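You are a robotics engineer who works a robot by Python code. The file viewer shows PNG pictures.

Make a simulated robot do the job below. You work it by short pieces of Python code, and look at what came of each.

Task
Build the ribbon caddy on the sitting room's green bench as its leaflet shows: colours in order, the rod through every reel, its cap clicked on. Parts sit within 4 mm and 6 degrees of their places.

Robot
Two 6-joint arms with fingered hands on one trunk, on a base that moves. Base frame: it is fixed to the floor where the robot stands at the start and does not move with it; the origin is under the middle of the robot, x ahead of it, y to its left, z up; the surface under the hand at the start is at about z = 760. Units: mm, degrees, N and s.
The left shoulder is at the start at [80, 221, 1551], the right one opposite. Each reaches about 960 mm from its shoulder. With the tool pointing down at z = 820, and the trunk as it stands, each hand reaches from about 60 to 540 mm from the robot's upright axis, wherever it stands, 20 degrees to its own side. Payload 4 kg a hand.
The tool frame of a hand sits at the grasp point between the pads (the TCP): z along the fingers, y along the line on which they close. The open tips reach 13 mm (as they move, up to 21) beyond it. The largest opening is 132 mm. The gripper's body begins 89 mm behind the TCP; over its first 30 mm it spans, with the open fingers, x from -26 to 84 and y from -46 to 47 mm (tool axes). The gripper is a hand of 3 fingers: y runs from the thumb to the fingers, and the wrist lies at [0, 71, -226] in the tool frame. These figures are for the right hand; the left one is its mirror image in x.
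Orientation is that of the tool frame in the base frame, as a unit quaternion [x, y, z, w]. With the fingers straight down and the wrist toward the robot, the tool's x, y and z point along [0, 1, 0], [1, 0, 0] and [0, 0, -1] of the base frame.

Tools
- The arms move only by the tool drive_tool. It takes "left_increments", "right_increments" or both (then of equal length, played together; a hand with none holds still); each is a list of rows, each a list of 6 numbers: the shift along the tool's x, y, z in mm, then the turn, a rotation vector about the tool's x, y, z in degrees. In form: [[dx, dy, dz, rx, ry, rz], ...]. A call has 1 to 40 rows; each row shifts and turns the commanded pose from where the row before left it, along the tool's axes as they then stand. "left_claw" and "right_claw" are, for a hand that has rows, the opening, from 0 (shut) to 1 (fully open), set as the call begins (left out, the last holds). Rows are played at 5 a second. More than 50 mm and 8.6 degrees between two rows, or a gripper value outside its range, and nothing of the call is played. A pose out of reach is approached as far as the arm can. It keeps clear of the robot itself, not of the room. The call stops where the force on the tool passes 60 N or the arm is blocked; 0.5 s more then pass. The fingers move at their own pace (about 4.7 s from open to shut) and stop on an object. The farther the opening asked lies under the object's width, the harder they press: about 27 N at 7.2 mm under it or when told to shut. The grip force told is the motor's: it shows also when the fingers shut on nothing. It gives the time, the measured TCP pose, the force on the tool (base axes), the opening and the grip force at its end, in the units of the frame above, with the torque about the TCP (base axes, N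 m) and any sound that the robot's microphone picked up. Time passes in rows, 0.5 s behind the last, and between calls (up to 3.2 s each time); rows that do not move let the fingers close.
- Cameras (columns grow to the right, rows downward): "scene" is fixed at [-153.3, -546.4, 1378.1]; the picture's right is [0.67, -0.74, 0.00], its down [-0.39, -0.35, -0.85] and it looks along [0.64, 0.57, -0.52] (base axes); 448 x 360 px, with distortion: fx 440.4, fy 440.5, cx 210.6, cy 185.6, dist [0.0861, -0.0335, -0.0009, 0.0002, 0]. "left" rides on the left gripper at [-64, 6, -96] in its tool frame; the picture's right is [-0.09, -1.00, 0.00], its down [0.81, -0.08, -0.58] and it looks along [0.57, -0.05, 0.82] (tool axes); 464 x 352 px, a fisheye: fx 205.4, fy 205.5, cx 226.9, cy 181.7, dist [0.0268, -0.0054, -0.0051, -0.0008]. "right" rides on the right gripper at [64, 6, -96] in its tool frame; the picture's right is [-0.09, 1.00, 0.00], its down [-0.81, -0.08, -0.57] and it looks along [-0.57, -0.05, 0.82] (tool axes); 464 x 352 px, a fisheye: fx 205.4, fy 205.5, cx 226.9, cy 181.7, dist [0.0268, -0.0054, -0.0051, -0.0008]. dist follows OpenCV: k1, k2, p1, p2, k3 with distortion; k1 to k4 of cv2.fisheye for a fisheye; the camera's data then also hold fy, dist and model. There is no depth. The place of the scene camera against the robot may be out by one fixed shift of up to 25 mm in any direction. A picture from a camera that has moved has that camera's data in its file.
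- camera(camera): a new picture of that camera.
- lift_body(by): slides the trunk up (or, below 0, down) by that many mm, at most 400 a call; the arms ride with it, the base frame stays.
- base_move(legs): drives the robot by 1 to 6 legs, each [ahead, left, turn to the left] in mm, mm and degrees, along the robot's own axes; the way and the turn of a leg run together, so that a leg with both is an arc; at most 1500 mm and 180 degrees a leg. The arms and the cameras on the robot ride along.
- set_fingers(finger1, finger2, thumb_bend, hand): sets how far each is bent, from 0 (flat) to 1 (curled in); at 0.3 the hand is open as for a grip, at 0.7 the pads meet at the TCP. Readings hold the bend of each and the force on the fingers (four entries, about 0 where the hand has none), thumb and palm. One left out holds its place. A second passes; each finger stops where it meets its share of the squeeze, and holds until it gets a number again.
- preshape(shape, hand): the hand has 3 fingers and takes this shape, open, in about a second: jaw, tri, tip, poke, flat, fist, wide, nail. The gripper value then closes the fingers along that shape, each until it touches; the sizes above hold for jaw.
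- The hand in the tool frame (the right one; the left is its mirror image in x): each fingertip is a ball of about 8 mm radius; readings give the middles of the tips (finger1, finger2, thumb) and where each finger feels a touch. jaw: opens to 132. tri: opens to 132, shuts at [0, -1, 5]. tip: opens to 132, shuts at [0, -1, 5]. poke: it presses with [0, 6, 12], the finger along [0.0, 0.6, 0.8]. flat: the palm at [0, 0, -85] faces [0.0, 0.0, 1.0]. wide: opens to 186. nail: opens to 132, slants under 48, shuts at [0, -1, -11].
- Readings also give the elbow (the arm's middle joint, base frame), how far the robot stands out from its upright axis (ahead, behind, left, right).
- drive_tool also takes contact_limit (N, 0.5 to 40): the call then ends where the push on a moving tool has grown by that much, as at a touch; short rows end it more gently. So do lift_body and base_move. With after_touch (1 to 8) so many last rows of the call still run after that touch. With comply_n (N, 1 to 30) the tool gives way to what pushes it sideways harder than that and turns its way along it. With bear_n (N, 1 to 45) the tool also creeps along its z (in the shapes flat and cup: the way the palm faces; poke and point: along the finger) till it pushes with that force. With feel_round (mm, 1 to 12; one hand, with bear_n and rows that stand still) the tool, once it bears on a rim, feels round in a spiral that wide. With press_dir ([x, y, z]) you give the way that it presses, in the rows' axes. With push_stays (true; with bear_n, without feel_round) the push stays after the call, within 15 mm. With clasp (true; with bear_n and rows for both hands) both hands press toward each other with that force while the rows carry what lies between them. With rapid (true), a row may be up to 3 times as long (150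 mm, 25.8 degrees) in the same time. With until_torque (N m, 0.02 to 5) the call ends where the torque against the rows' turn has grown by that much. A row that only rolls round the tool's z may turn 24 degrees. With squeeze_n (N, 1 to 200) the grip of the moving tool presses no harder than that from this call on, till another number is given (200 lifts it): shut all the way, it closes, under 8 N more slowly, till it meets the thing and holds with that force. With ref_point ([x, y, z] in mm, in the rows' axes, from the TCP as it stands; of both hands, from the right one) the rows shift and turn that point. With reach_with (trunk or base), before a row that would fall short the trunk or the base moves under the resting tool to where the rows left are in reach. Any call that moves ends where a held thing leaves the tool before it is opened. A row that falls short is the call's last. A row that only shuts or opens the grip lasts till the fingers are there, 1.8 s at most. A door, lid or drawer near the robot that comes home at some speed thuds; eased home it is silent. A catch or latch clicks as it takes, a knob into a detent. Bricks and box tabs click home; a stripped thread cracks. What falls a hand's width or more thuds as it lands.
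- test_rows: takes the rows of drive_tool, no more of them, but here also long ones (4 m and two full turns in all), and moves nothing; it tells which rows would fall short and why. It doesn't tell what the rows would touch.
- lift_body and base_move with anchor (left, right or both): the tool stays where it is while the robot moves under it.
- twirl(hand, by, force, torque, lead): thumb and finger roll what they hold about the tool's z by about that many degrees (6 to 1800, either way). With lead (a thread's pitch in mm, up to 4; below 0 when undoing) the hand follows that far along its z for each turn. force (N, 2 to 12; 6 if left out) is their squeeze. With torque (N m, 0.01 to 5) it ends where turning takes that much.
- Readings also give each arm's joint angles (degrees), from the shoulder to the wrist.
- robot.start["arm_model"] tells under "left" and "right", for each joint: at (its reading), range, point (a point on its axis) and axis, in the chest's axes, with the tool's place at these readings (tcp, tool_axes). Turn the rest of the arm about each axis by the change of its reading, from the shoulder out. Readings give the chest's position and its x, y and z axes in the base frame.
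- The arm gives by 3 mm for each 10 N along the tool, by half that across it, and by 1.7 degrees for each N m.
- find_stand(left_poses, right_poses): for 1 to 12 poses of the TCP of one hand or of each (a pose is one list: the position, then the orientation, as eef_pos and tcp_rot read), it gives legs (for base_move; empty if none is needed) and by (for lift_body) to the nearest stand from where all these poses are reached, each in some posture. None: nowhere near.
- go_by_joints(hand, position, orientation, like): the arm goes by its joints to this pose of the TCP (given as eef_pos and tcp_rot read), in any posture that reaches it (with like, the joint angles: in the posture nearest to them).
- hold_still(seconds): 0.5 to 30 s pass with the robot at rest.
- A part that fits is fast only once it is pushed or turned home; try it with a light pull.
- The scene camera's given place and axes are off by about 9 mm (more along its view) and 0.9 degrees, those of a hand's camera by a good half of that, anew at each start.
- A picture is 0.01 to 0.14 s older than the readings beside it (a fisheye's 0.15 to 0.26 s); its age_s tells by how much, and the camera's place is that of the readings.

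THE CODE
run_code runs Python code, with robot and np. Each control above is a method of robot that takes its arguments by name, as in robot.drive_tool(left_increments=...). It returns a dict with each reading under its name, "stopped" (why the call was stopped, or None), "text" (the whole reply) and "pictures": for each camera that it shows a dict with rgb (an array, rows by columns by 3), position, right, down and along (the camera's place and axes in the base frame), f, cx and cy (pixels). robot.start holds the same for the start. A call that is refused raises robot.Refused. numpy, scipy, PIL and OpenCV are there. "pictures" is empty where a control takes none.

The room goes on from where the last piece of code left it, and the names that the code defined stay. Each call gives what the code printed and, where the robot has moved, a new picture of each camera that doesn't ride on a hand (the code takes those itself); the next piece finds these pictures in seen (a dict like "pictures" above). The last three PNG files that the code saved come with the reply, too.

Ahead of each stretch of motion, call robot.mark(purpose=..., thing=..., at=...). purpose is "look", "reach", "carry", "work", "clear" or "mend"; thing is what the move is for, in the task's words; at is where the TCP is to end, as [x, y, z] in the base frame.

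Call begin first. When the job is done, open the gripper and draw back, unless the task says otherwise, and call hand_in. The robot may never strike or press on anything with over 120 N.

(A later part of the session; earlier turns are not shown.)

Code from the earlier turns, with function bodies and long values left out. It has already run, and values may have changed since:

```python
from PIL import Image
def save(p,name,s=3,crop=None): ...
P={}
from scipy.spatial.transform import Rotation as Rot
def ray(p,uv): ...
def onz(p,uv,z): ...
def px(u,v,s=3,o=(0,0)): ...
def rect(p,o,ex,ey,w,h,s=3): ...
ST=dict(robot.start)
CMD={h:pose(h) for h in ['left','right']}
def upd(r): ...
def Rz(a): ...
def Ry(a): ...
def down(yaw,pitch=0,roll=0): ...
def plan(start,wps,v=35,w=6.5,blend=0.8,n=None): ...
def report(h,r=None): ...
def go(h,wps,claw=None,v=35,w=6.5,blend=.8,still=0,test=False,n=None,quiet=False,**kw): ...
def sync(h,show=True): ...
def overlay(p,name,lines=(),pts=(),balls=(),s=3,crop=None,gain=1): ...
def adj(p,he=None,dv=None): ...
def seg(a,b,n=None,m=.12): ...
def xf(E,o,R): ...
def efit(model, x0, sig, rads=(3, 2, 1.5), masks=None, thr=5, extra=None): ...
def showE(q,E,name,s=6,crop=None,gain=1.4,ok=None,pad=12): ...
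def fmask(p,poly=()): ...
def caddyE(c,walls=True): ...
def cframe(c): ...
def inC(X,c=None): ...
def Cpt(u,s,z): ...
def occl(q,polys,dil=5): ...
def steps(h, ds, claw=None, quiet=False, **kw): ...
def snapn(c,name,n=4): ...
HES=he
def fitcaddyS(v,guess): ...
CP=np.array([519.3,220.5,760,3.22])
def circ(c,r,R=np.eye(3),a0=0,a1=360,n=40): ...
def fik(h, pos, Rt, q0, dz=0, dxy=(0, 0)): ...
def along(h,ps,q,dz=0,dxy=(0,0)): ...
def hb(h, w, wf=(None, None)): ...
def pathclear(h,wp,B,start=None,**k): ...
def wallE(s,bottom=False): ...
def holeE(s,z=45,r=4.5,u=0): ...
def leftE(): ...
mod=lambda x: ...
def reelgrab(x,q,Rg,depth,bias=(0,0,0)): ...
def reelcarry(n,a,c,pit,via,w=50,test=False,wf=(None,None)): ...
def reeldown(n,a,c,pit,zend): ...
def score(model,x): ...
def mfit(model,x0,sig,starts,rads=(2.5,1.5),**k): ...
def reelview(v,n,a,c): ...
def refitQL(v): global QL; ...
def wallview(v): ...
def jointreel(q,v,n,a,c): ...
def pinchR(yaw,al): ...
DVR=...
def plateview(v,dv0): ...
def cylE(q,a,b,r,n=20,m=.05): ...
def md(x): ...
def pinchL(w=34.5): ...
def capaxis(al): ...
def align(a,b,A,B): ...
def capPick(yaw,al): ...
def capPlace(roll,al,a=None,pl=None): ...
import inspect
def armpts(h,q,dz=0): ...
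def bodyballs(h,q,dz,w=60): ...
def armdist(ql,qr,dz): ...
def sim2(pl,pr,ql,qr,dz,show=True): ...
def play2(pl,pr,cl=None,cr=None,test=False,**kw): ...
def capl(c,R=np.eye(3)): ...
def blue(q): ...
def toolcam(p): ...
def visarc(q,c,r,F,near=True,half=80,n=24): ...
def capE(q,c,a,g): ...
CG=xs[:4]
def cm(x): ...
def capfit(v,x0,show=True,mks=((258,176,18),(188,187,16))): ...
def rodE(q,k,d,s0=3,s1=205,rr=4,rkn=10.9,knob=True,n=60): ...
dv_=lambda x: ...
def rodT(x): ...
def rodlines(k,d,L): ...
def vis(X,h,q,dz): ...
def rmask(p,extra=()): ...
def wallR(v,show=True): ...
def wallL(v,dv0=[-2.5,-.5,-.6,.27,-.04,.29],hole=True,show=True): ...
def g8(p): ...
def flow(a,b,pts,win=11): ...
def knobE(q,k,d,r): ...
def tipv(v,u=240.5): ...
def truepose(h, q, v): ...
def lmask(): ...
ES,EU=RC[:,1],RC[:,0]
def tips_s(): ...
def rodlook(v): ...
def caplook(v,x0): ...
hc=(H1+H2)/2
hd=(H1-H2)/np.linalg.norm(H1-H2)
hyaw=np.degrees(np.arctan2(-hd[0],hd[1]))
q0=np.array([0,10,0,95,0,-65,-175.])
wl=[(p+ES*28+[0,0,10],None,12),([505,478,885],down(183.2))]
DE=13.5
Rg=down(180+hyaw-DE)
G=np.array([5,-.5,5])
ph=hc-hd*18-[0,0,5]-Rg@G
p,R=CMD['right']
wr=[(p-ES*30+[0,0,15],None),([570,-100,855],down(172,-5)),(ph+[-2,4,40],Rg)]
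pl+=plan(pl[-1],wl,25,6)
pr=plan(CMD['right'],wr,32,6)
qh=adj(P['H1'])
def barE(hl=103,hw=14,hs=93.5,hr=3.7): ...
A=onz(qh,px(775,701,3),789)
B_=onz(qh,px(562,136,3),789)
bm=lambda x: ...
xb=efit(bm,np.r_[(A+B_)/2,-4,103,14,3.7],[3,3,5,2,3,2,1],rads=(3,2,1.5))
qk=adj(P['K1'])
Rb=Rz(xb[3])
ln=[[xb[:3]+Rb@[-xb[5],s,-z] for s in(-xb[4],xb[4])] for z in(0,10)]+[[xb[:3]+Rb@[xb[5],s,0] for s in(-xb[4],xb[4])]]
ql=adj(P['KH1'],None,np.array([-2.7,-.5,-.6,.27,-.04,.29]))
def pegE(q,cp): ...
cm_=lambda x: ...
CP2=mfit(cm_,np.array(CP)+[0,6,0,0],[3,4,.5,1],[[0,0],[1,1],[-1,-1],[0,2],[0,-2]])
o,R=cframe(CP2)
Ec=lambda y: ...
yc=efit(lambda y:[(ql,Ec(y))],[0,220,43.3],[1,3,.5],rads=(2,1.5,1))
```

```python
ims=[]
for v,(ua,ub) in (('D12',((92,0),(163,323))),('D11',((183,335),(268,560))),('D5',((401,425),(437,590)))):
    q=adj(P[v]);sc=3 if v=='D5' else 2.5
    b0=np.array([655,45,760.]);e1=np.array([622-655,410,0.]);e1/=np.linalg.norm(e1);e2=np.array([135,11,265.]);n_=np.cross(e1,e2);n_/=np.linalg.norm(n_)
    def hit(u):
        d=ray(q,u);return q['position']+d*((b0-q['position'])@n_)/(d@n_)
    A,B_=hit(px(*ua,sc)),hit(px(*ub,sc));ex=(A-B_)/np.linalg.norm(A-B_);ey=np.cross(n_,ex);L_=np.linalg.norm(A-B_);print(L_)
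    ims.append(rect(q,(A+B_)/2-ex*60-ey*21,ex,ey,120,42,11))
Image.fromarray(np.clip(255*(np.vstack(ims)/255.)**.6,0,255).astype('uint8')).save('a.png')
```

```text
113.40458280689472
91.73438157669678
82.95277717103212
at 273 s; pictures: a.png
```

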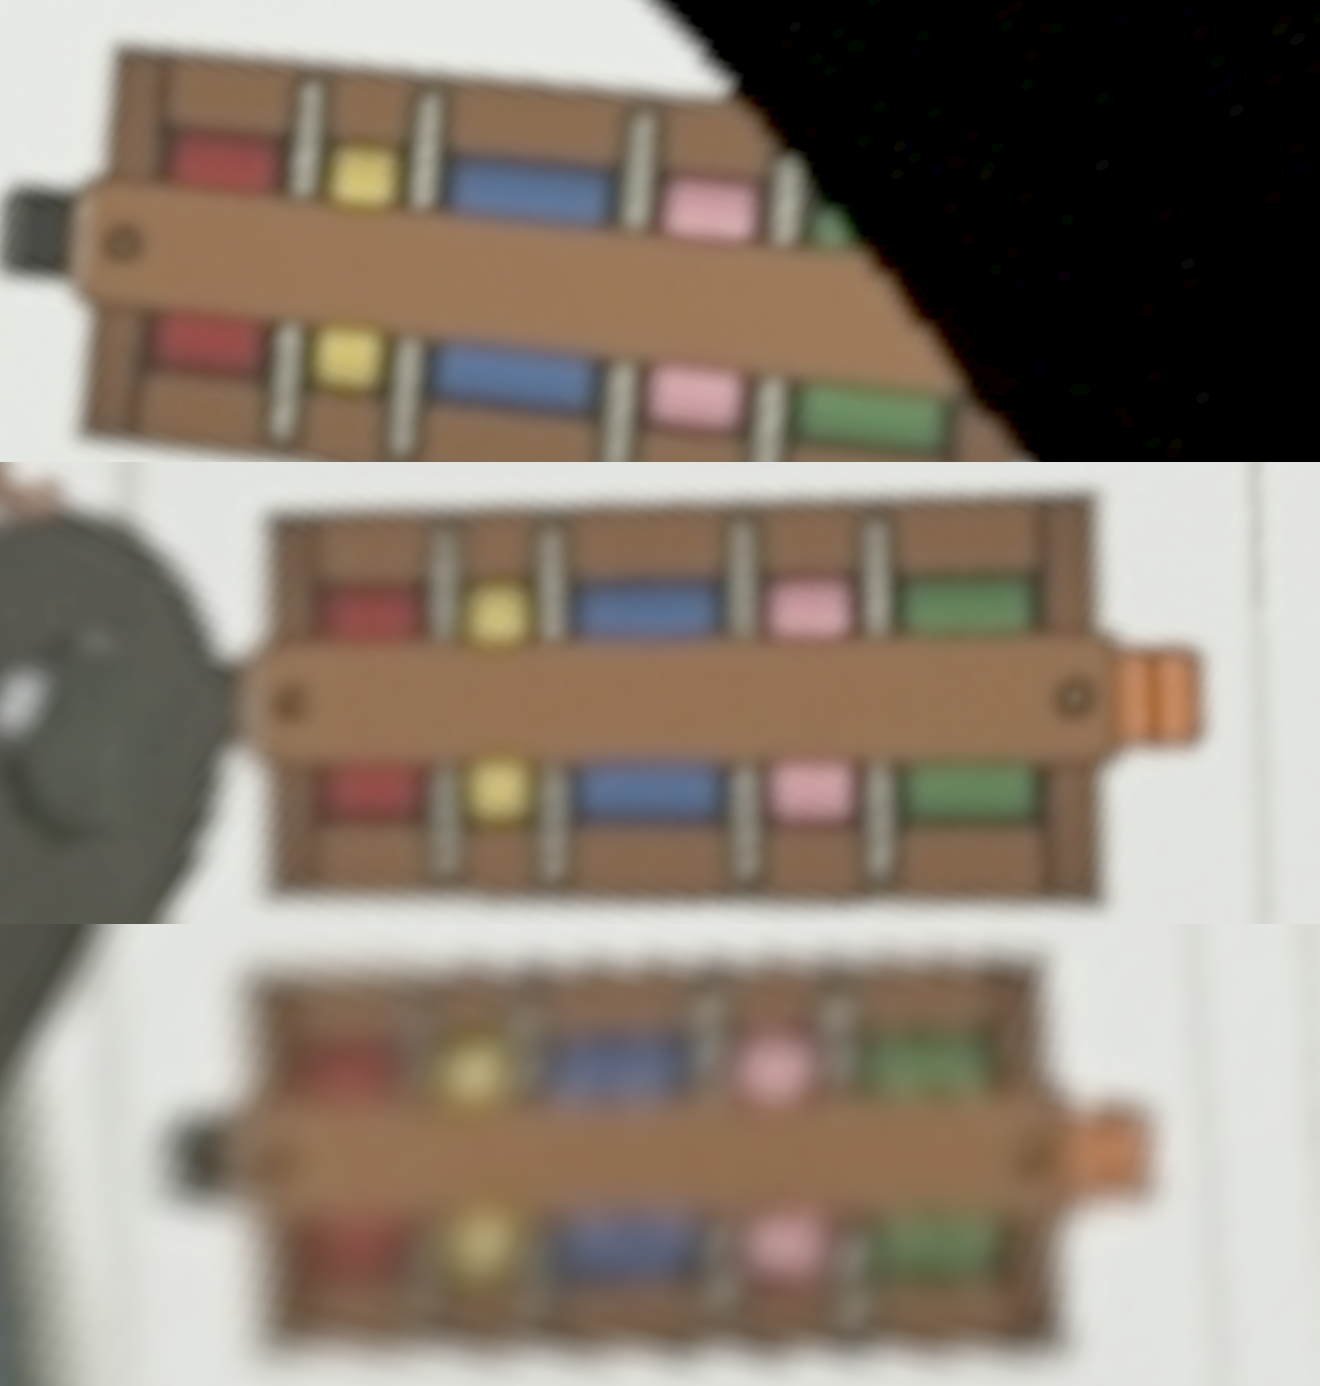

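```python
CP0=np.array(CP).copy();CP=np.array([CP2[0],CP2[1],760,CP2[3]]);RC=Rz(CP[3]);ES,EU=RC[:,1],RC[:,0]
o,R=qh['T'];Rb=Rz(xb[3]);hd=Rb[:,1];bc=xb[:3]+[0,0,.5]
gp=bc-hd*18-[0,0,5];G=np.array([5,-.5,5.3]);d=gp-R@G-o;print(d,'delta',np.degrees(np.arcsin((R.T@-Rb[:,0])[0])),R[:,2],ST['right_joint angles'])
r=steps('right',[d*.4+np.r_[d[:2]*.4,0],d*.3-np.r_[d[:2]*.1,0],np.r_[0,0,d[2]*.2],np.r_[0,0,d[2]*.1]]+[[0,0,0]]*2,contact_limit=3)
snapn('right','H2');th=toolcam(P['H2']);BG=xb[4:7].copy()
def barT(x): return x[:3],Rot.from_rotvec(np.radians(x[3:6])).as_matrix()@RB0
RB0=R.T@Rb
def barfit(v,x0,sig=(2,2,1,.3,.3,2),show=True):
    tq=toolcam(P[v]);m=lambda x:[(tq,xf(barE(BG[0],BG[1],93.5,BG[2]),*barT(x)))];x=efit(m,x0,sig,rads=(4,2.5,1.5),masks=[fmask(P[v])]);print('bar',x,efit.sd,efit.res)
    if show:showE(tq,m(x)[0][1],'a.png',s=4,gain=1.1,pad=50,ok=efit.M[0][2])
    return x
x0=np.r_[R.T@(bc-o-d),0,0,0];print(x0);xh=barfit('H2',x0);print(ST['right_fingertips'],ST['right_bend'],ST['right_joint angles'])
```

```text
[  1.83  -1.12 -45.03] delta 13.43270389870528 [-0.   -0.01 -1.  ] [5.8, 11.3, 0.0, 98.0, -8.0, -70.1, -168.7]
right t 276.0 pos [ 593.6 -289.   787.5] err [-0.61 -0.67 -0.05] rerr [-0.11  0.23  0.18] F [0.2, 0.1, -0.1] T [0.0, 0.02, -0.02] w 46.5 g 0.0 ff [0.1, 0.0, 0.1, 0.0, 0.1, 0.0] stop None
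   > left_mean force: [0.0, -0.03, -0.09]
   > right_mean force: [-0.02, 0.28, -0.23]
   > right joints allow a turn about the tool's z of: [110.0, 0.0]
[-12.47   3.69   0.18   0.     0.     0.  ]
bar [-12.6    4.16   0.36  -0.15  -0.24  -0.  ] [0.1  0.06 0.16 0.27 0.15 0.04] 0.1335661362289548
[[12.1, 30.9, 5.5], [-11.9, 31.0, 5.1], [-0.2, -32.3, 4.6]] [0.56, 0.56, 0.56] [5.9, 10.4, 0.0, 91.4, -8.5, -62.7, -167.6]
at 276 s; pictures: scene, a.png
```

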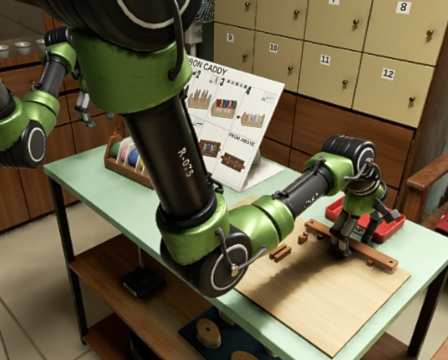

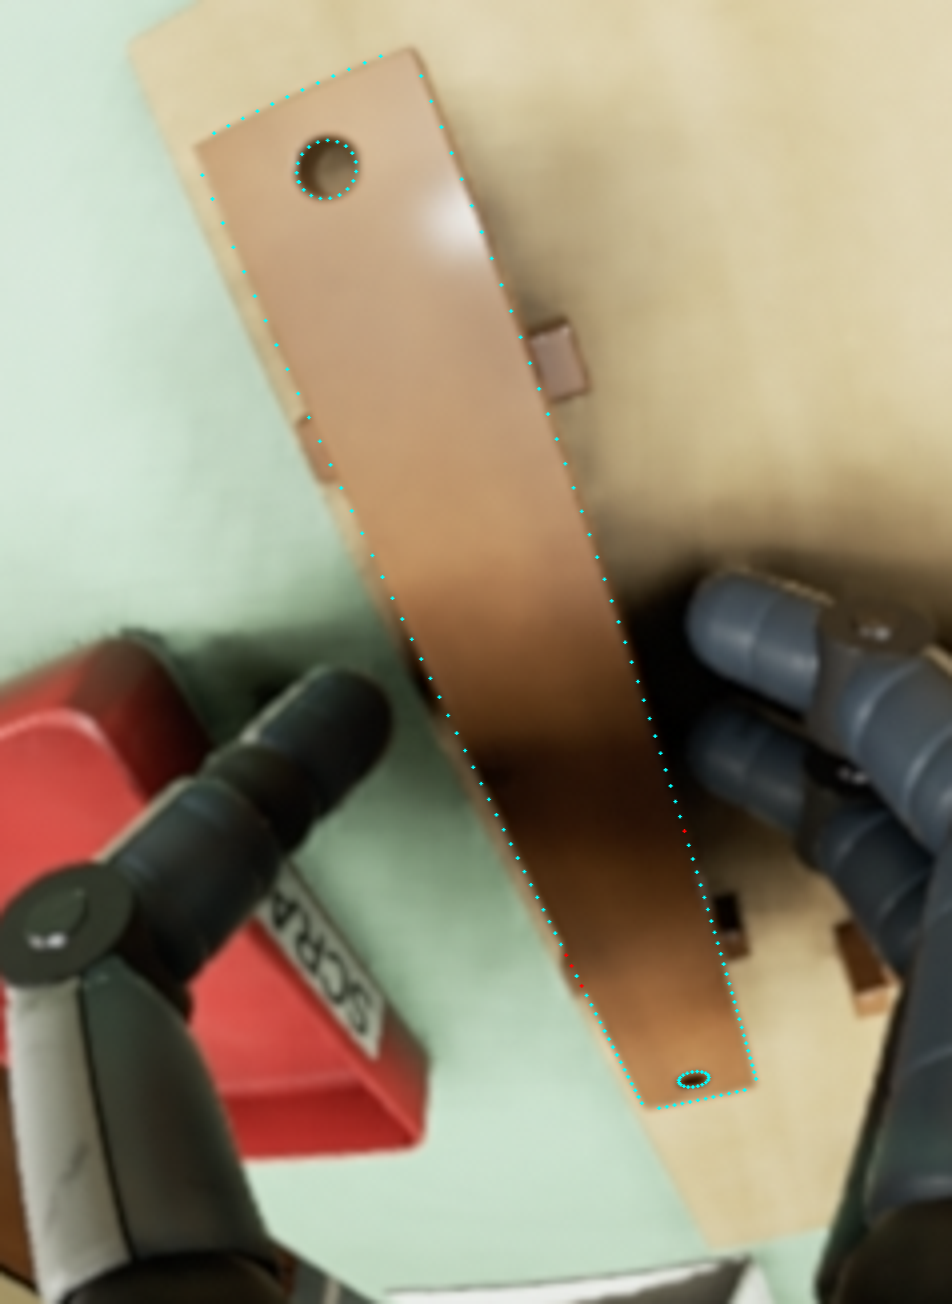

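```python
c,Rt=barT(xh);n_=-Rt[:,0]
def ycon(x,side,r=6.5): return c[1]+(side*(14+r)-(x-c[0])*n_[0])/n_[1]
y1,y2,yt=ycon(12,1),ycon(-12,1,6.9),ycon(0,-1);print(y1,y2,yt)
f1=.3+(74-(y1-6.5))/165;f2=.3+(74-(y2-1.5))/165;tb=.3+(75.2+yt+2.6)/165;print(f1,f2,tb)
r=upd(robot.set_fingers(hand='right',finger1=float(f1),finger2=float(f2),thumb_bend=float(tb)));report('right',r);print(ST['right_fingertips'],ST['right_bend'])
snapn('right','H3',2);snapn('right','H3');xh3=barfit('H3',xh,(2,2,2,3,3,2))
```

```text
19.35498236911053 25.500262348815355 -19.93200067252488
0.6705758644296331 0.6030287130374827 0.6507151474392432
right t 277.3 pos [ 593.7 -289.   787.8] err [-0.51 -0.67  0.25] rerr [-0.11  0.23  0.25] F [-0.1, -0.7, 1.5] T [0.03, -0.01, 0.02] w 25.3 g 10.9 ff [7.3, 3.2, 0.1, 0.1, 11.2, 0.0] stop None
   > left_mean force: [-0.02, -0.22, -0.06]
   > right_mean force: [-0.23, -0.03, 0.34]
   > right_touch: [[9.7, 15.3, 6.3], [-13.3, 18.8, 5.3], [1.8, -12.4, 5.0]]
[[12.4, 20.2, 7.4], [-12.0, 25.6, 5.6], [0.5, -17.6, 5.2]] [0.62, 0.6, 0.66]
bar [-11.89   3.19   0.02  -1.01  -0.13   2.37] [0.13 0.06 0.22 0.81 0.3  0.04] 0.2285953784570254
at 277 s; pictures: scene, a.png
```

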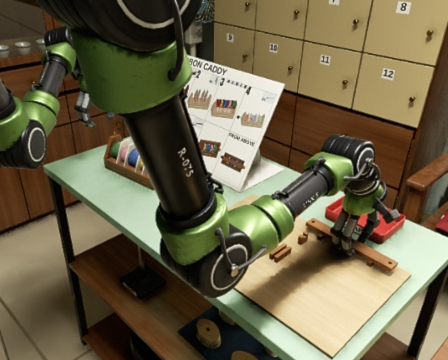

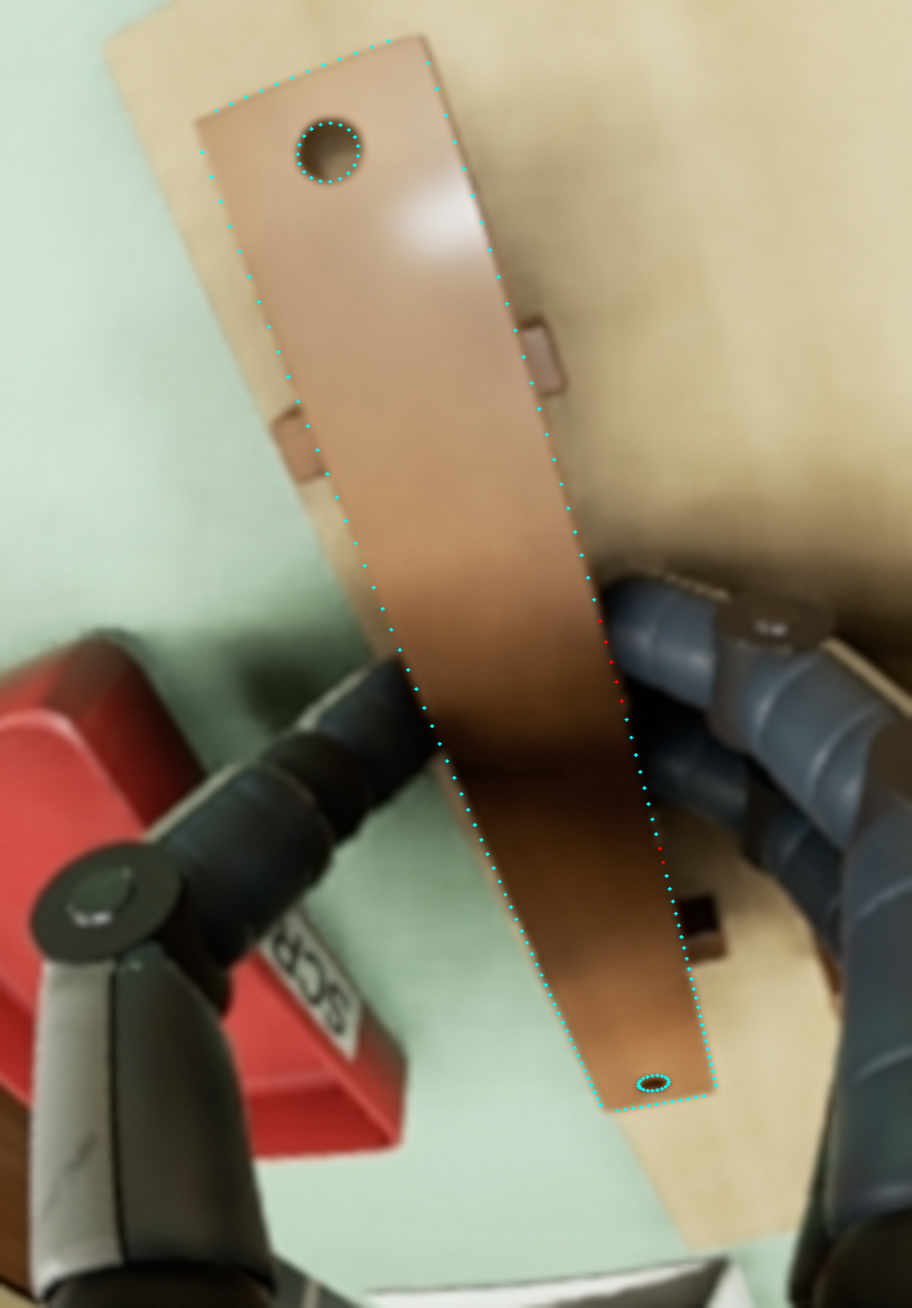

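```python
DRr=Rot.from_rotvec(np.radians([.15,-.1,-.2])).as_matrix()
def barpose(x,z,off=np.array([3,2.5,1.])):
    c,Rt=barT(x);R=RC@Rt.T;return Cpt(0,99.4,z)-R@c+off,DRr.T@R
xa=xh3.copy();xa[3:5]=(-.5,-.15)
pt,Rt_=barpose(xa,121.7);p,R=CMD['right']
wr=[(p+[0,0,22],None,10),([570,-210,865],None),([530,40,897],Rt_),(pt+[0,-40,6],Rt_),(pt,Rt_,16)]
pr=plan(CMD['right'],wr,32,6);sim2([CMD['left']],pr+[barpose(xa,96.8)],ST['left_joint angles'],ST['right_joint angles'],0)
robot.mark(purpose='carry',thing='handle',at=[float(x) for x in barpose(xa,96.8)[0]])
r=go('right',wr,v=32,w=6,still=1)
snapn('right','H4',2);save(snapn('right','H4'),'b.png',3);xh4=barfit('H4',xh3,(2,2,2,3,3,2),False);overlay(adj(snapn('left','KH4')),'c.png',s=7,crop=(150,130,300,340),gain=1.5);save(snapn('scene','S283'),'a.png',8,crop=(70,100,220,210))
```

```text
27 err [0.02 0.24] margin [20.33  4.58] dist [322 322 322 322 322 322 322 322 321 320 314 298 281 261 242 222 204 181 153 127  98  73  54  39  29  24  21] j6 [-82.97 -62.93]
   [ 35.37  12.33   0.   105.54  20.12 -82.97 151.67] [ -56.21   54.24    0.     30.15  -38.58  -69.7  -107.12]
right t 283.6 pos [517.9 317.9 883. ] err [0.39 0.54 0.14] rerr [ 0.21  0.33 -0.14] F [-0.1, -0.4, 0.8] T [0.01, -0.04, 0.0] w 25.3 g 10.6 ff [7.3, 3.4, 0.1, 0.0, 10.8, 0.0] stop None
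   > right_touch: [[11.4, 15.4, 6.8], [-13.1, 19.9, 5.3], [1.3, -10.4, 5.3]]
   > right joints allow a turn about the tool's z of: [10.0, -50.0]
bar [-13.96   4.97  -3.45  -0.87   2.13   3.04] [0.14 0.06 0.25 1.1  0.41 0.05] 0.24737449659926658
at 284 s; pictures: scene, b.png, c.png, a.png
```

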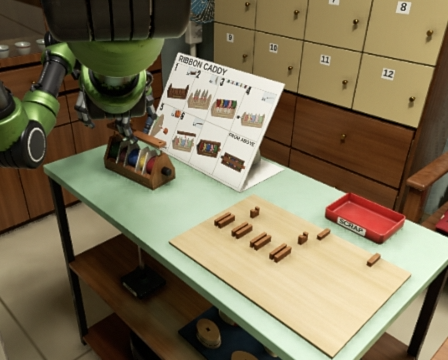

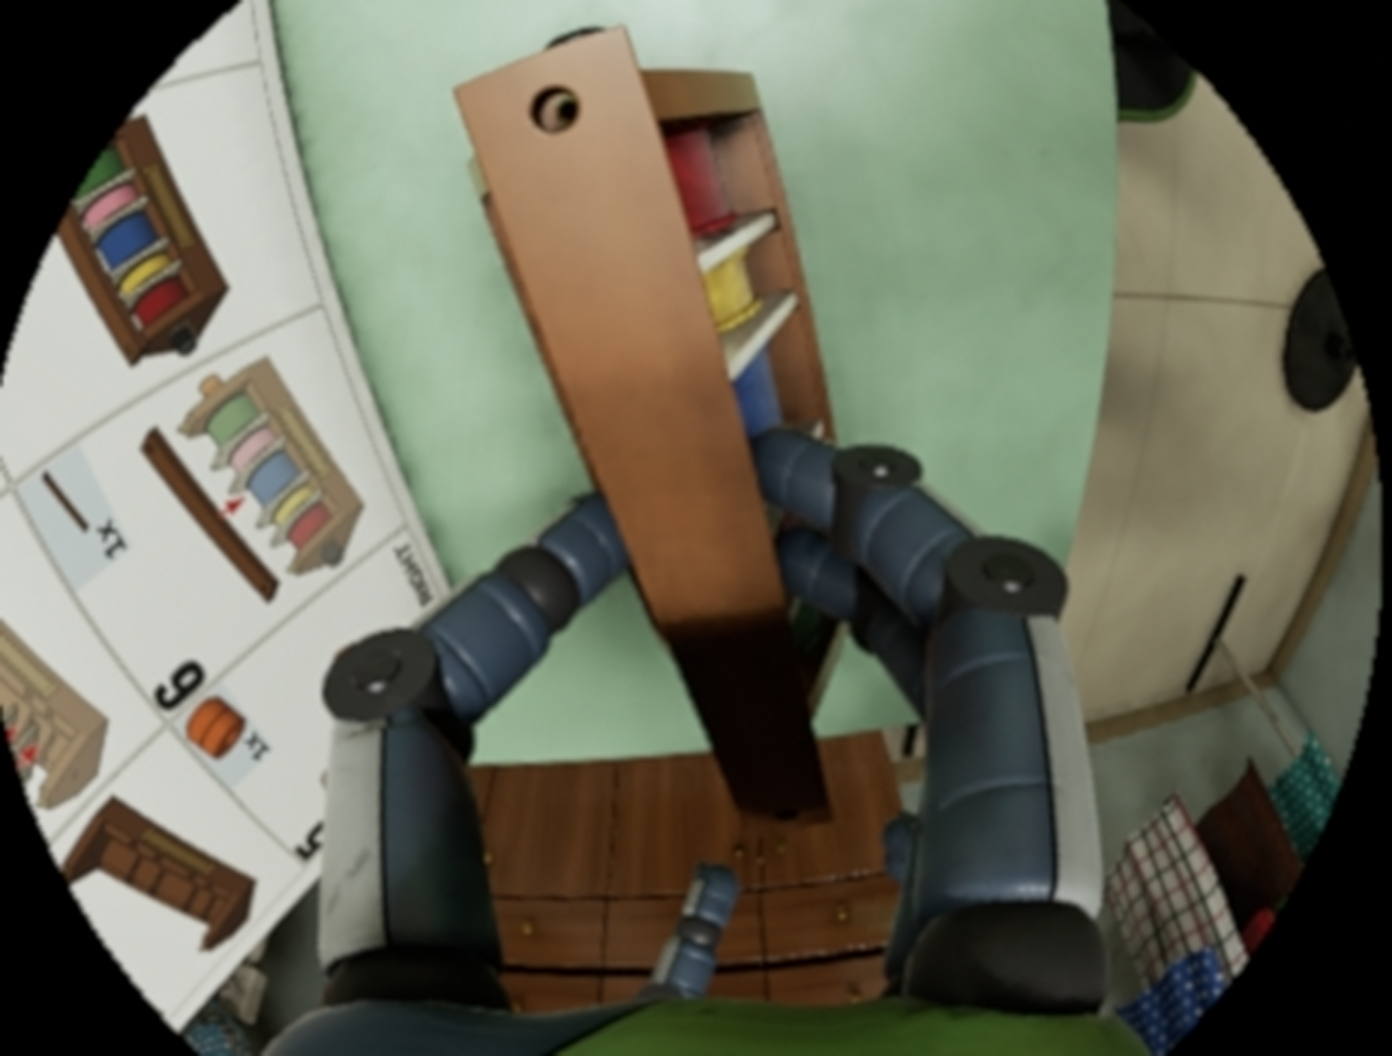

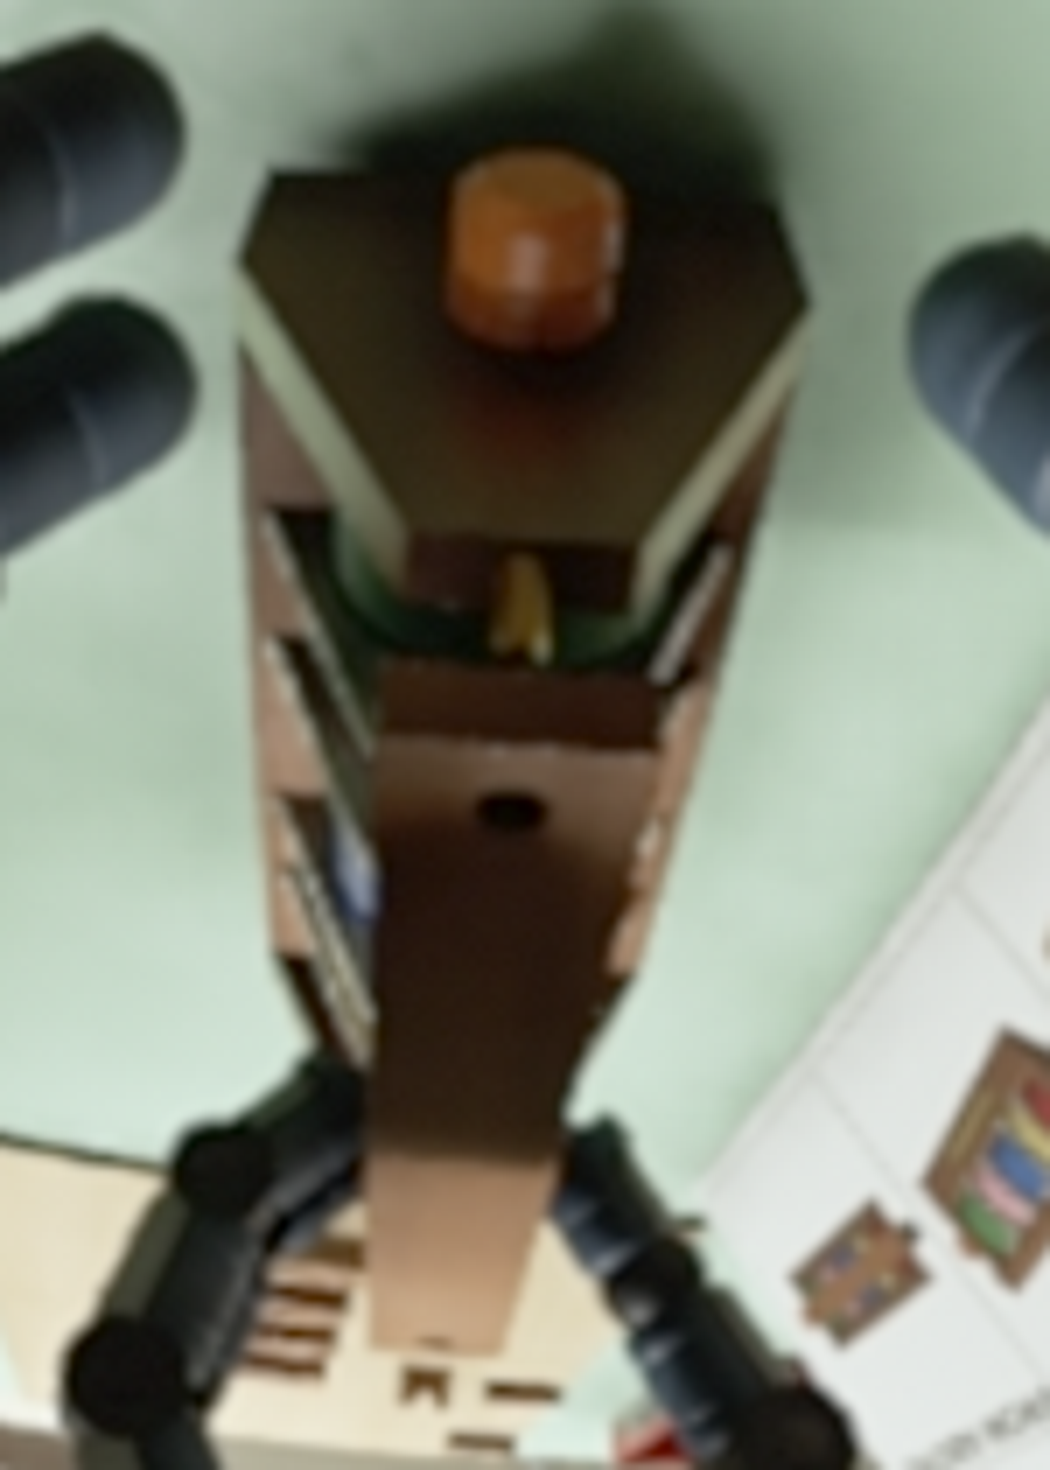

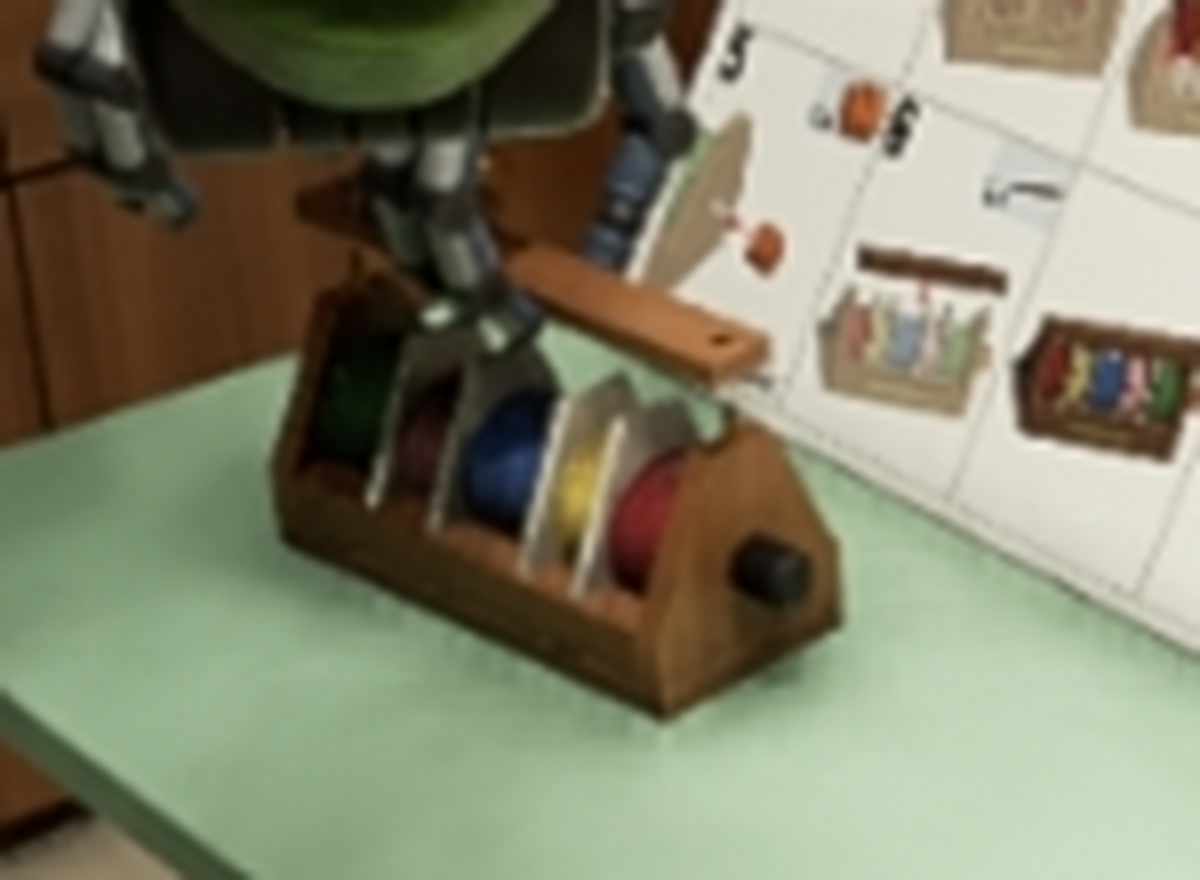

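```python
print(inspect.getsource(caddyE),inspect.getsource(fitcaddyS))
def barW(x): return Cpt(x[0],99.4+x[1],x[2]),RC@Rot.from_rotvec(np.radians(x[3:6])).as_matrix()
hl,hw=BG[0],BG[1];TH=10.
def box(x):
    o,R=barW(x);return np.array([o+R@[a*hw,b*hl,z] for a in(-1,1) for b in(-1,1) for z in(0,-TH)])
CER=np.concatenate([seg([-43.8,14,30],[-43.8,110,30],30,0),seg([-43.8,0,29.8],[-14,0,86.8],14),seg([-43.8,11.8,29.8],[-14,11.8,86.8],14),seg([43.8,14,30],[43.8,110,30],30,0)]+[seg([-41,s+e,32],[-14,s+e,86],10) for s in(45.3,71.4) for e in(-2,2)])
CES=np.concatenate([seg([-43.8,0,0],[-43.8,198.8,0],30),seg([-43.8,0,0],[43.8,0,0],14),seg([43.8,0,0],[43.8,0,29.8],6),seg([43.8,0,29.8],[14,0,86.8],12),seg([-43.8,198.8,0],[-43.8,198.8,29.8],6),seg([-43.8,198.8,29.8],[-28,198.8,60],8),seg([-43.8,0,0],[-43.8,0,29.8],6)])
CEL=np.concatenate([wallE(198.8),seg([-43.8,187,30],[-43.8,60,30],20),seg([43.8,187,30],[43.8,60,30],20)])
BEL=np.r_[barE(hl,hw,93.5,BG[2]),seg([-hw,hl,-TH],[hw,hl,-TH],12)]
BES=np.r_[seg([hw,-hl,0],[hw,-30,0],16),seg([-hw,-hl,0],[-hw,-30,0],16),seg([-hw,-hl,-TH],[-hw,-30,-TH],16),seg([-hw,-hl,-TH],[hw,-hl,-TH],6),seg([hw,-hl,0],[hw,-hl,-TH],3)]
def jfit(vr,vl,vs,x0,show=True,scene=True):
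    pr_,pl_,ps_=P[vr],P[vl],P[vs]
    def cams(x): return adj(pr_,None,x[6:12]),adj(pl_,None,x[12:18]),adj(ps_,HES+np.r_[x[18:20],0,0,0,0])
    def m(x):
        a,b,c=cams(x);C=cframe(CP);W=barW(x)
        return [(a,xf(barE(hl,hw,93.5,BG[2]),*W)),(a,xf(CER,*C)),(b,xf(BEL,*W)),(b,xf(CEL,*C))]+([(c,xf(BES,*W)),(c,xf(CES,*C))] if scene else [])
    xi=np.r_[x0,DVR,-2.7,-.5,-.2,.27,-.04,.29,0,0];a,b,c=cams(xi)
    mks=[fmask(pr_),fmask(pr_)|occl(a,[box(xi)],5),None,occl(b,[box(xi)],5),None,None]
    x=efit(m,xi,[4,4,4,3,3,3]+[1.5,1.5,1.2,.2,.2,.2]+[1,1,1,.12,.12,.12]+[3,3],rads=(4,3,2,1.5),masks=mks,thr=3)
    print('bar',x[:6],'sd',efit.sd[:6],'\n dvr',x[6:12],'dvl',x[12:18],'sc',x[18:],efit.res);o,R=barW(x)
    print(' hole mouths',inC(o+R@[0,-93.5,-TH])-[0,5.9,0],inC(o+R@[0,93.5,-TH])-[0,192.9,0])
    M=m(x)
    if show:
        for i,nm,s in((0,'a.png',4),(2,'b.png',7),(4,'c.png',12))[:3 if scene else 2]: showE(M[i][0],np.r_[M[i][1],M[i+1][1]],nm,s=s,gain=1.7,ok=np.r_[efit.M[i][2],efit.M[i+1][2]])
    return x,cams(x)
snapn('right','H4');xh4=barfit('H4',xh4,(2,2,2,3,3,2),False);o,R=adj(P['H4'],None,DVR)['T'];c,Rt=barT(xh4)
x0=np.r_[inC(o+R@c)-[0,99.4,0],np.degrees(Rot.from_matrix(RC.T@R@Rt).as_rotvec())];print(x0)
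xj,cj=jfit('H4','KH4','S283',x0)
```

```text
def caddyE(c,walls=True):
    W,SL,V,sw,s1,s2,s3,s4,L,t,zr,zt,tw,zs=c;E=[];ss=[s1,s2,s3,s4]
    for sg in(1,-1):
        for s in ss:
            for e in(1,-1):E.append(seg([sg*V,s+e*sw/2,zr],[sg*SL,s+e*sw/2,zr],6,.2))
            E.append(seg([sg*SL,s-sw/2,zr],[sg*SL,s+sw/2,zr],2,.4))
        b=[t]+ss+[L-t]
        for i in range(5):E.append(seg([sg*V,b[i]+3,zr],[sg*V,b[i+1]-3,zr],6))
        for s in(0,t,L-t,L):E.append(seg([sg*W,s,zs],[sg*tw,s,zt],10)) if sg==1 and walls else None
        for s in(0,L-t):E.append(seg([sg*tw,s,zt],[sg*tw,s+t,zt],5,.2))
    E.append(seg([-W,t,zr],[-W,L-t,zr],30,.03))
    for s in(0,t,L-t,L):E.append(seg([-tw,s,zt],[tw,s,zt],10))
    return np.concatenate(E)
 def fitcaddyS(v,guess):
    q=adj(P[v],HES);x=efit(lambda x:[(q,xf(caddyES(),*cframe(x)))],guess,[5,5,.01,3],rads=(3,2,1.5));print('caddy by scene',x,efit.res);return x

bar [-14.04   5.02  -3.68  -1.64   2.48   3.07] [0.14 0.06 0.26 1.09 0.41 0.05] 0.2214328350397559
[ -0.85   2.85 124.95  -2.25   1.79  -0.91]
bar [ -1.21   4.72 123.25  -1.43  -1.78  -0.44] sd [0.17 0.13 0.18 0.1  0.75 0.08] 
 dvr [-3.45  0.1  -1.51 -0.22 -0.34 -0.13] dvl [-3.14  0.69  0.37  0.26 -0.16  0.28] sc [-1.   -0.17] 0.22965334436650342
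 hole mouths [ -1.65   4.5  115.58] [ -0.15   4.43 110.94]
at 284 s; pictures: a.png, b.png, c.png
```

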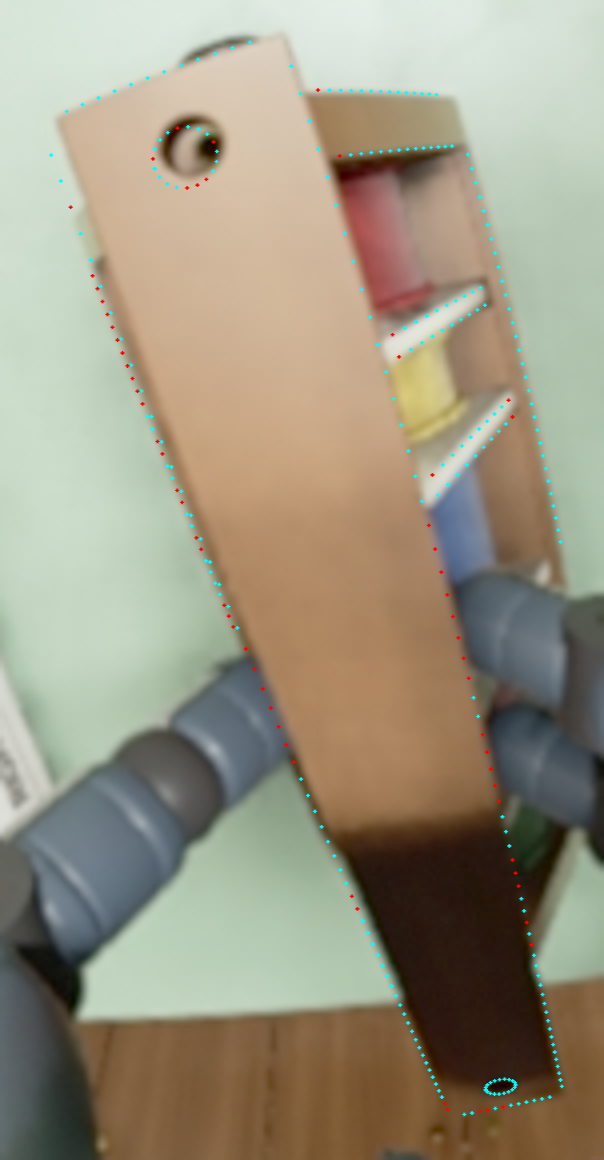

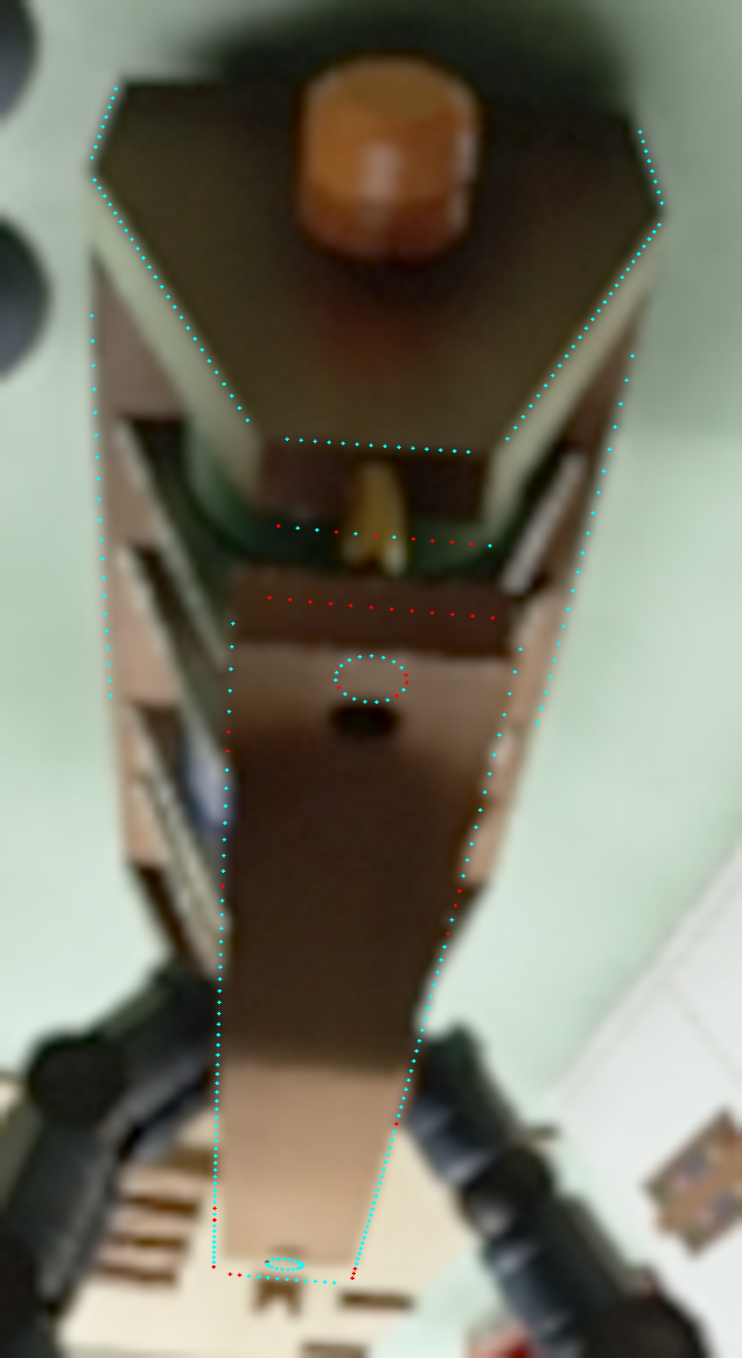

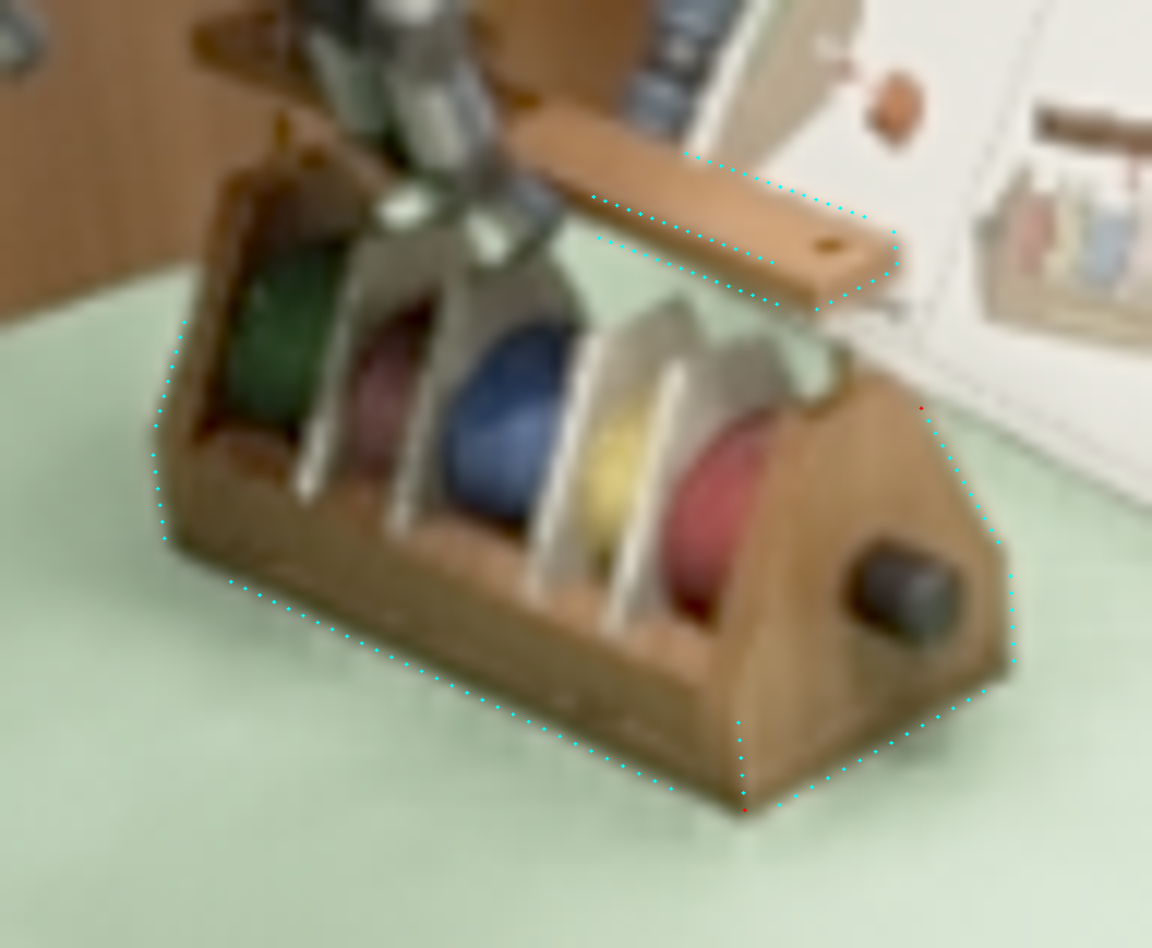

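```python
u0=np.array([[184.5,36],[152,30],[208,9]]);print(flow('H3','H4',u0,15)-u0)
CER=np.concatenate([seg([-43.8,14,30],[-43.8,110,30],30,0),seg([-43.8,0,29.8],[-14,0,86.8],14),seg([-43.8,11.8,29.8],[-14,11.8,86.8],14)]+[seg([-41,s+e,32],[-14,s+e,86],10) for s in(45.3,71.4) for e in(-2,2)])
def guess(v,dv):
    o,R=adj(P[v],None,dv)['T'];c,Rt=barT(xh3);return np.r_[inC(o+R@c)-[0,99.4,0],np.degrees(Rot.from_matrix(RC.T@R@Rt).as_rotvec())]
x0=guess('H4',DVR);print(x0);xj,cj=jfit('H4','KH4','S283',x0)
```

```text
[[ 5.18 -0.81]
 [ 3.87 -0.42]
 [ 4.52  1.76]]
[  0.53   0.34 121.28   0.16   0.62  -0.2 ]
bar [ -0.81   2.92 124.1    0.4   -1.23  -0.07] sd [0.17 0.11 0.18 0.09 0.55 0.07] 
 dvr [-3.5  -0.72  0.57  0.43 -0.43 -0.15] dvl [-3.09  1.19  0.59  0.17 -0.06  0.35] sc [-0.93  0.03] 0.19320793077224901
 hole mouths [ -0.7    2.99 113.46] [ -0.5    2.98 114.76]
at 284 s; pictures: a.png, b.png, c.png
```

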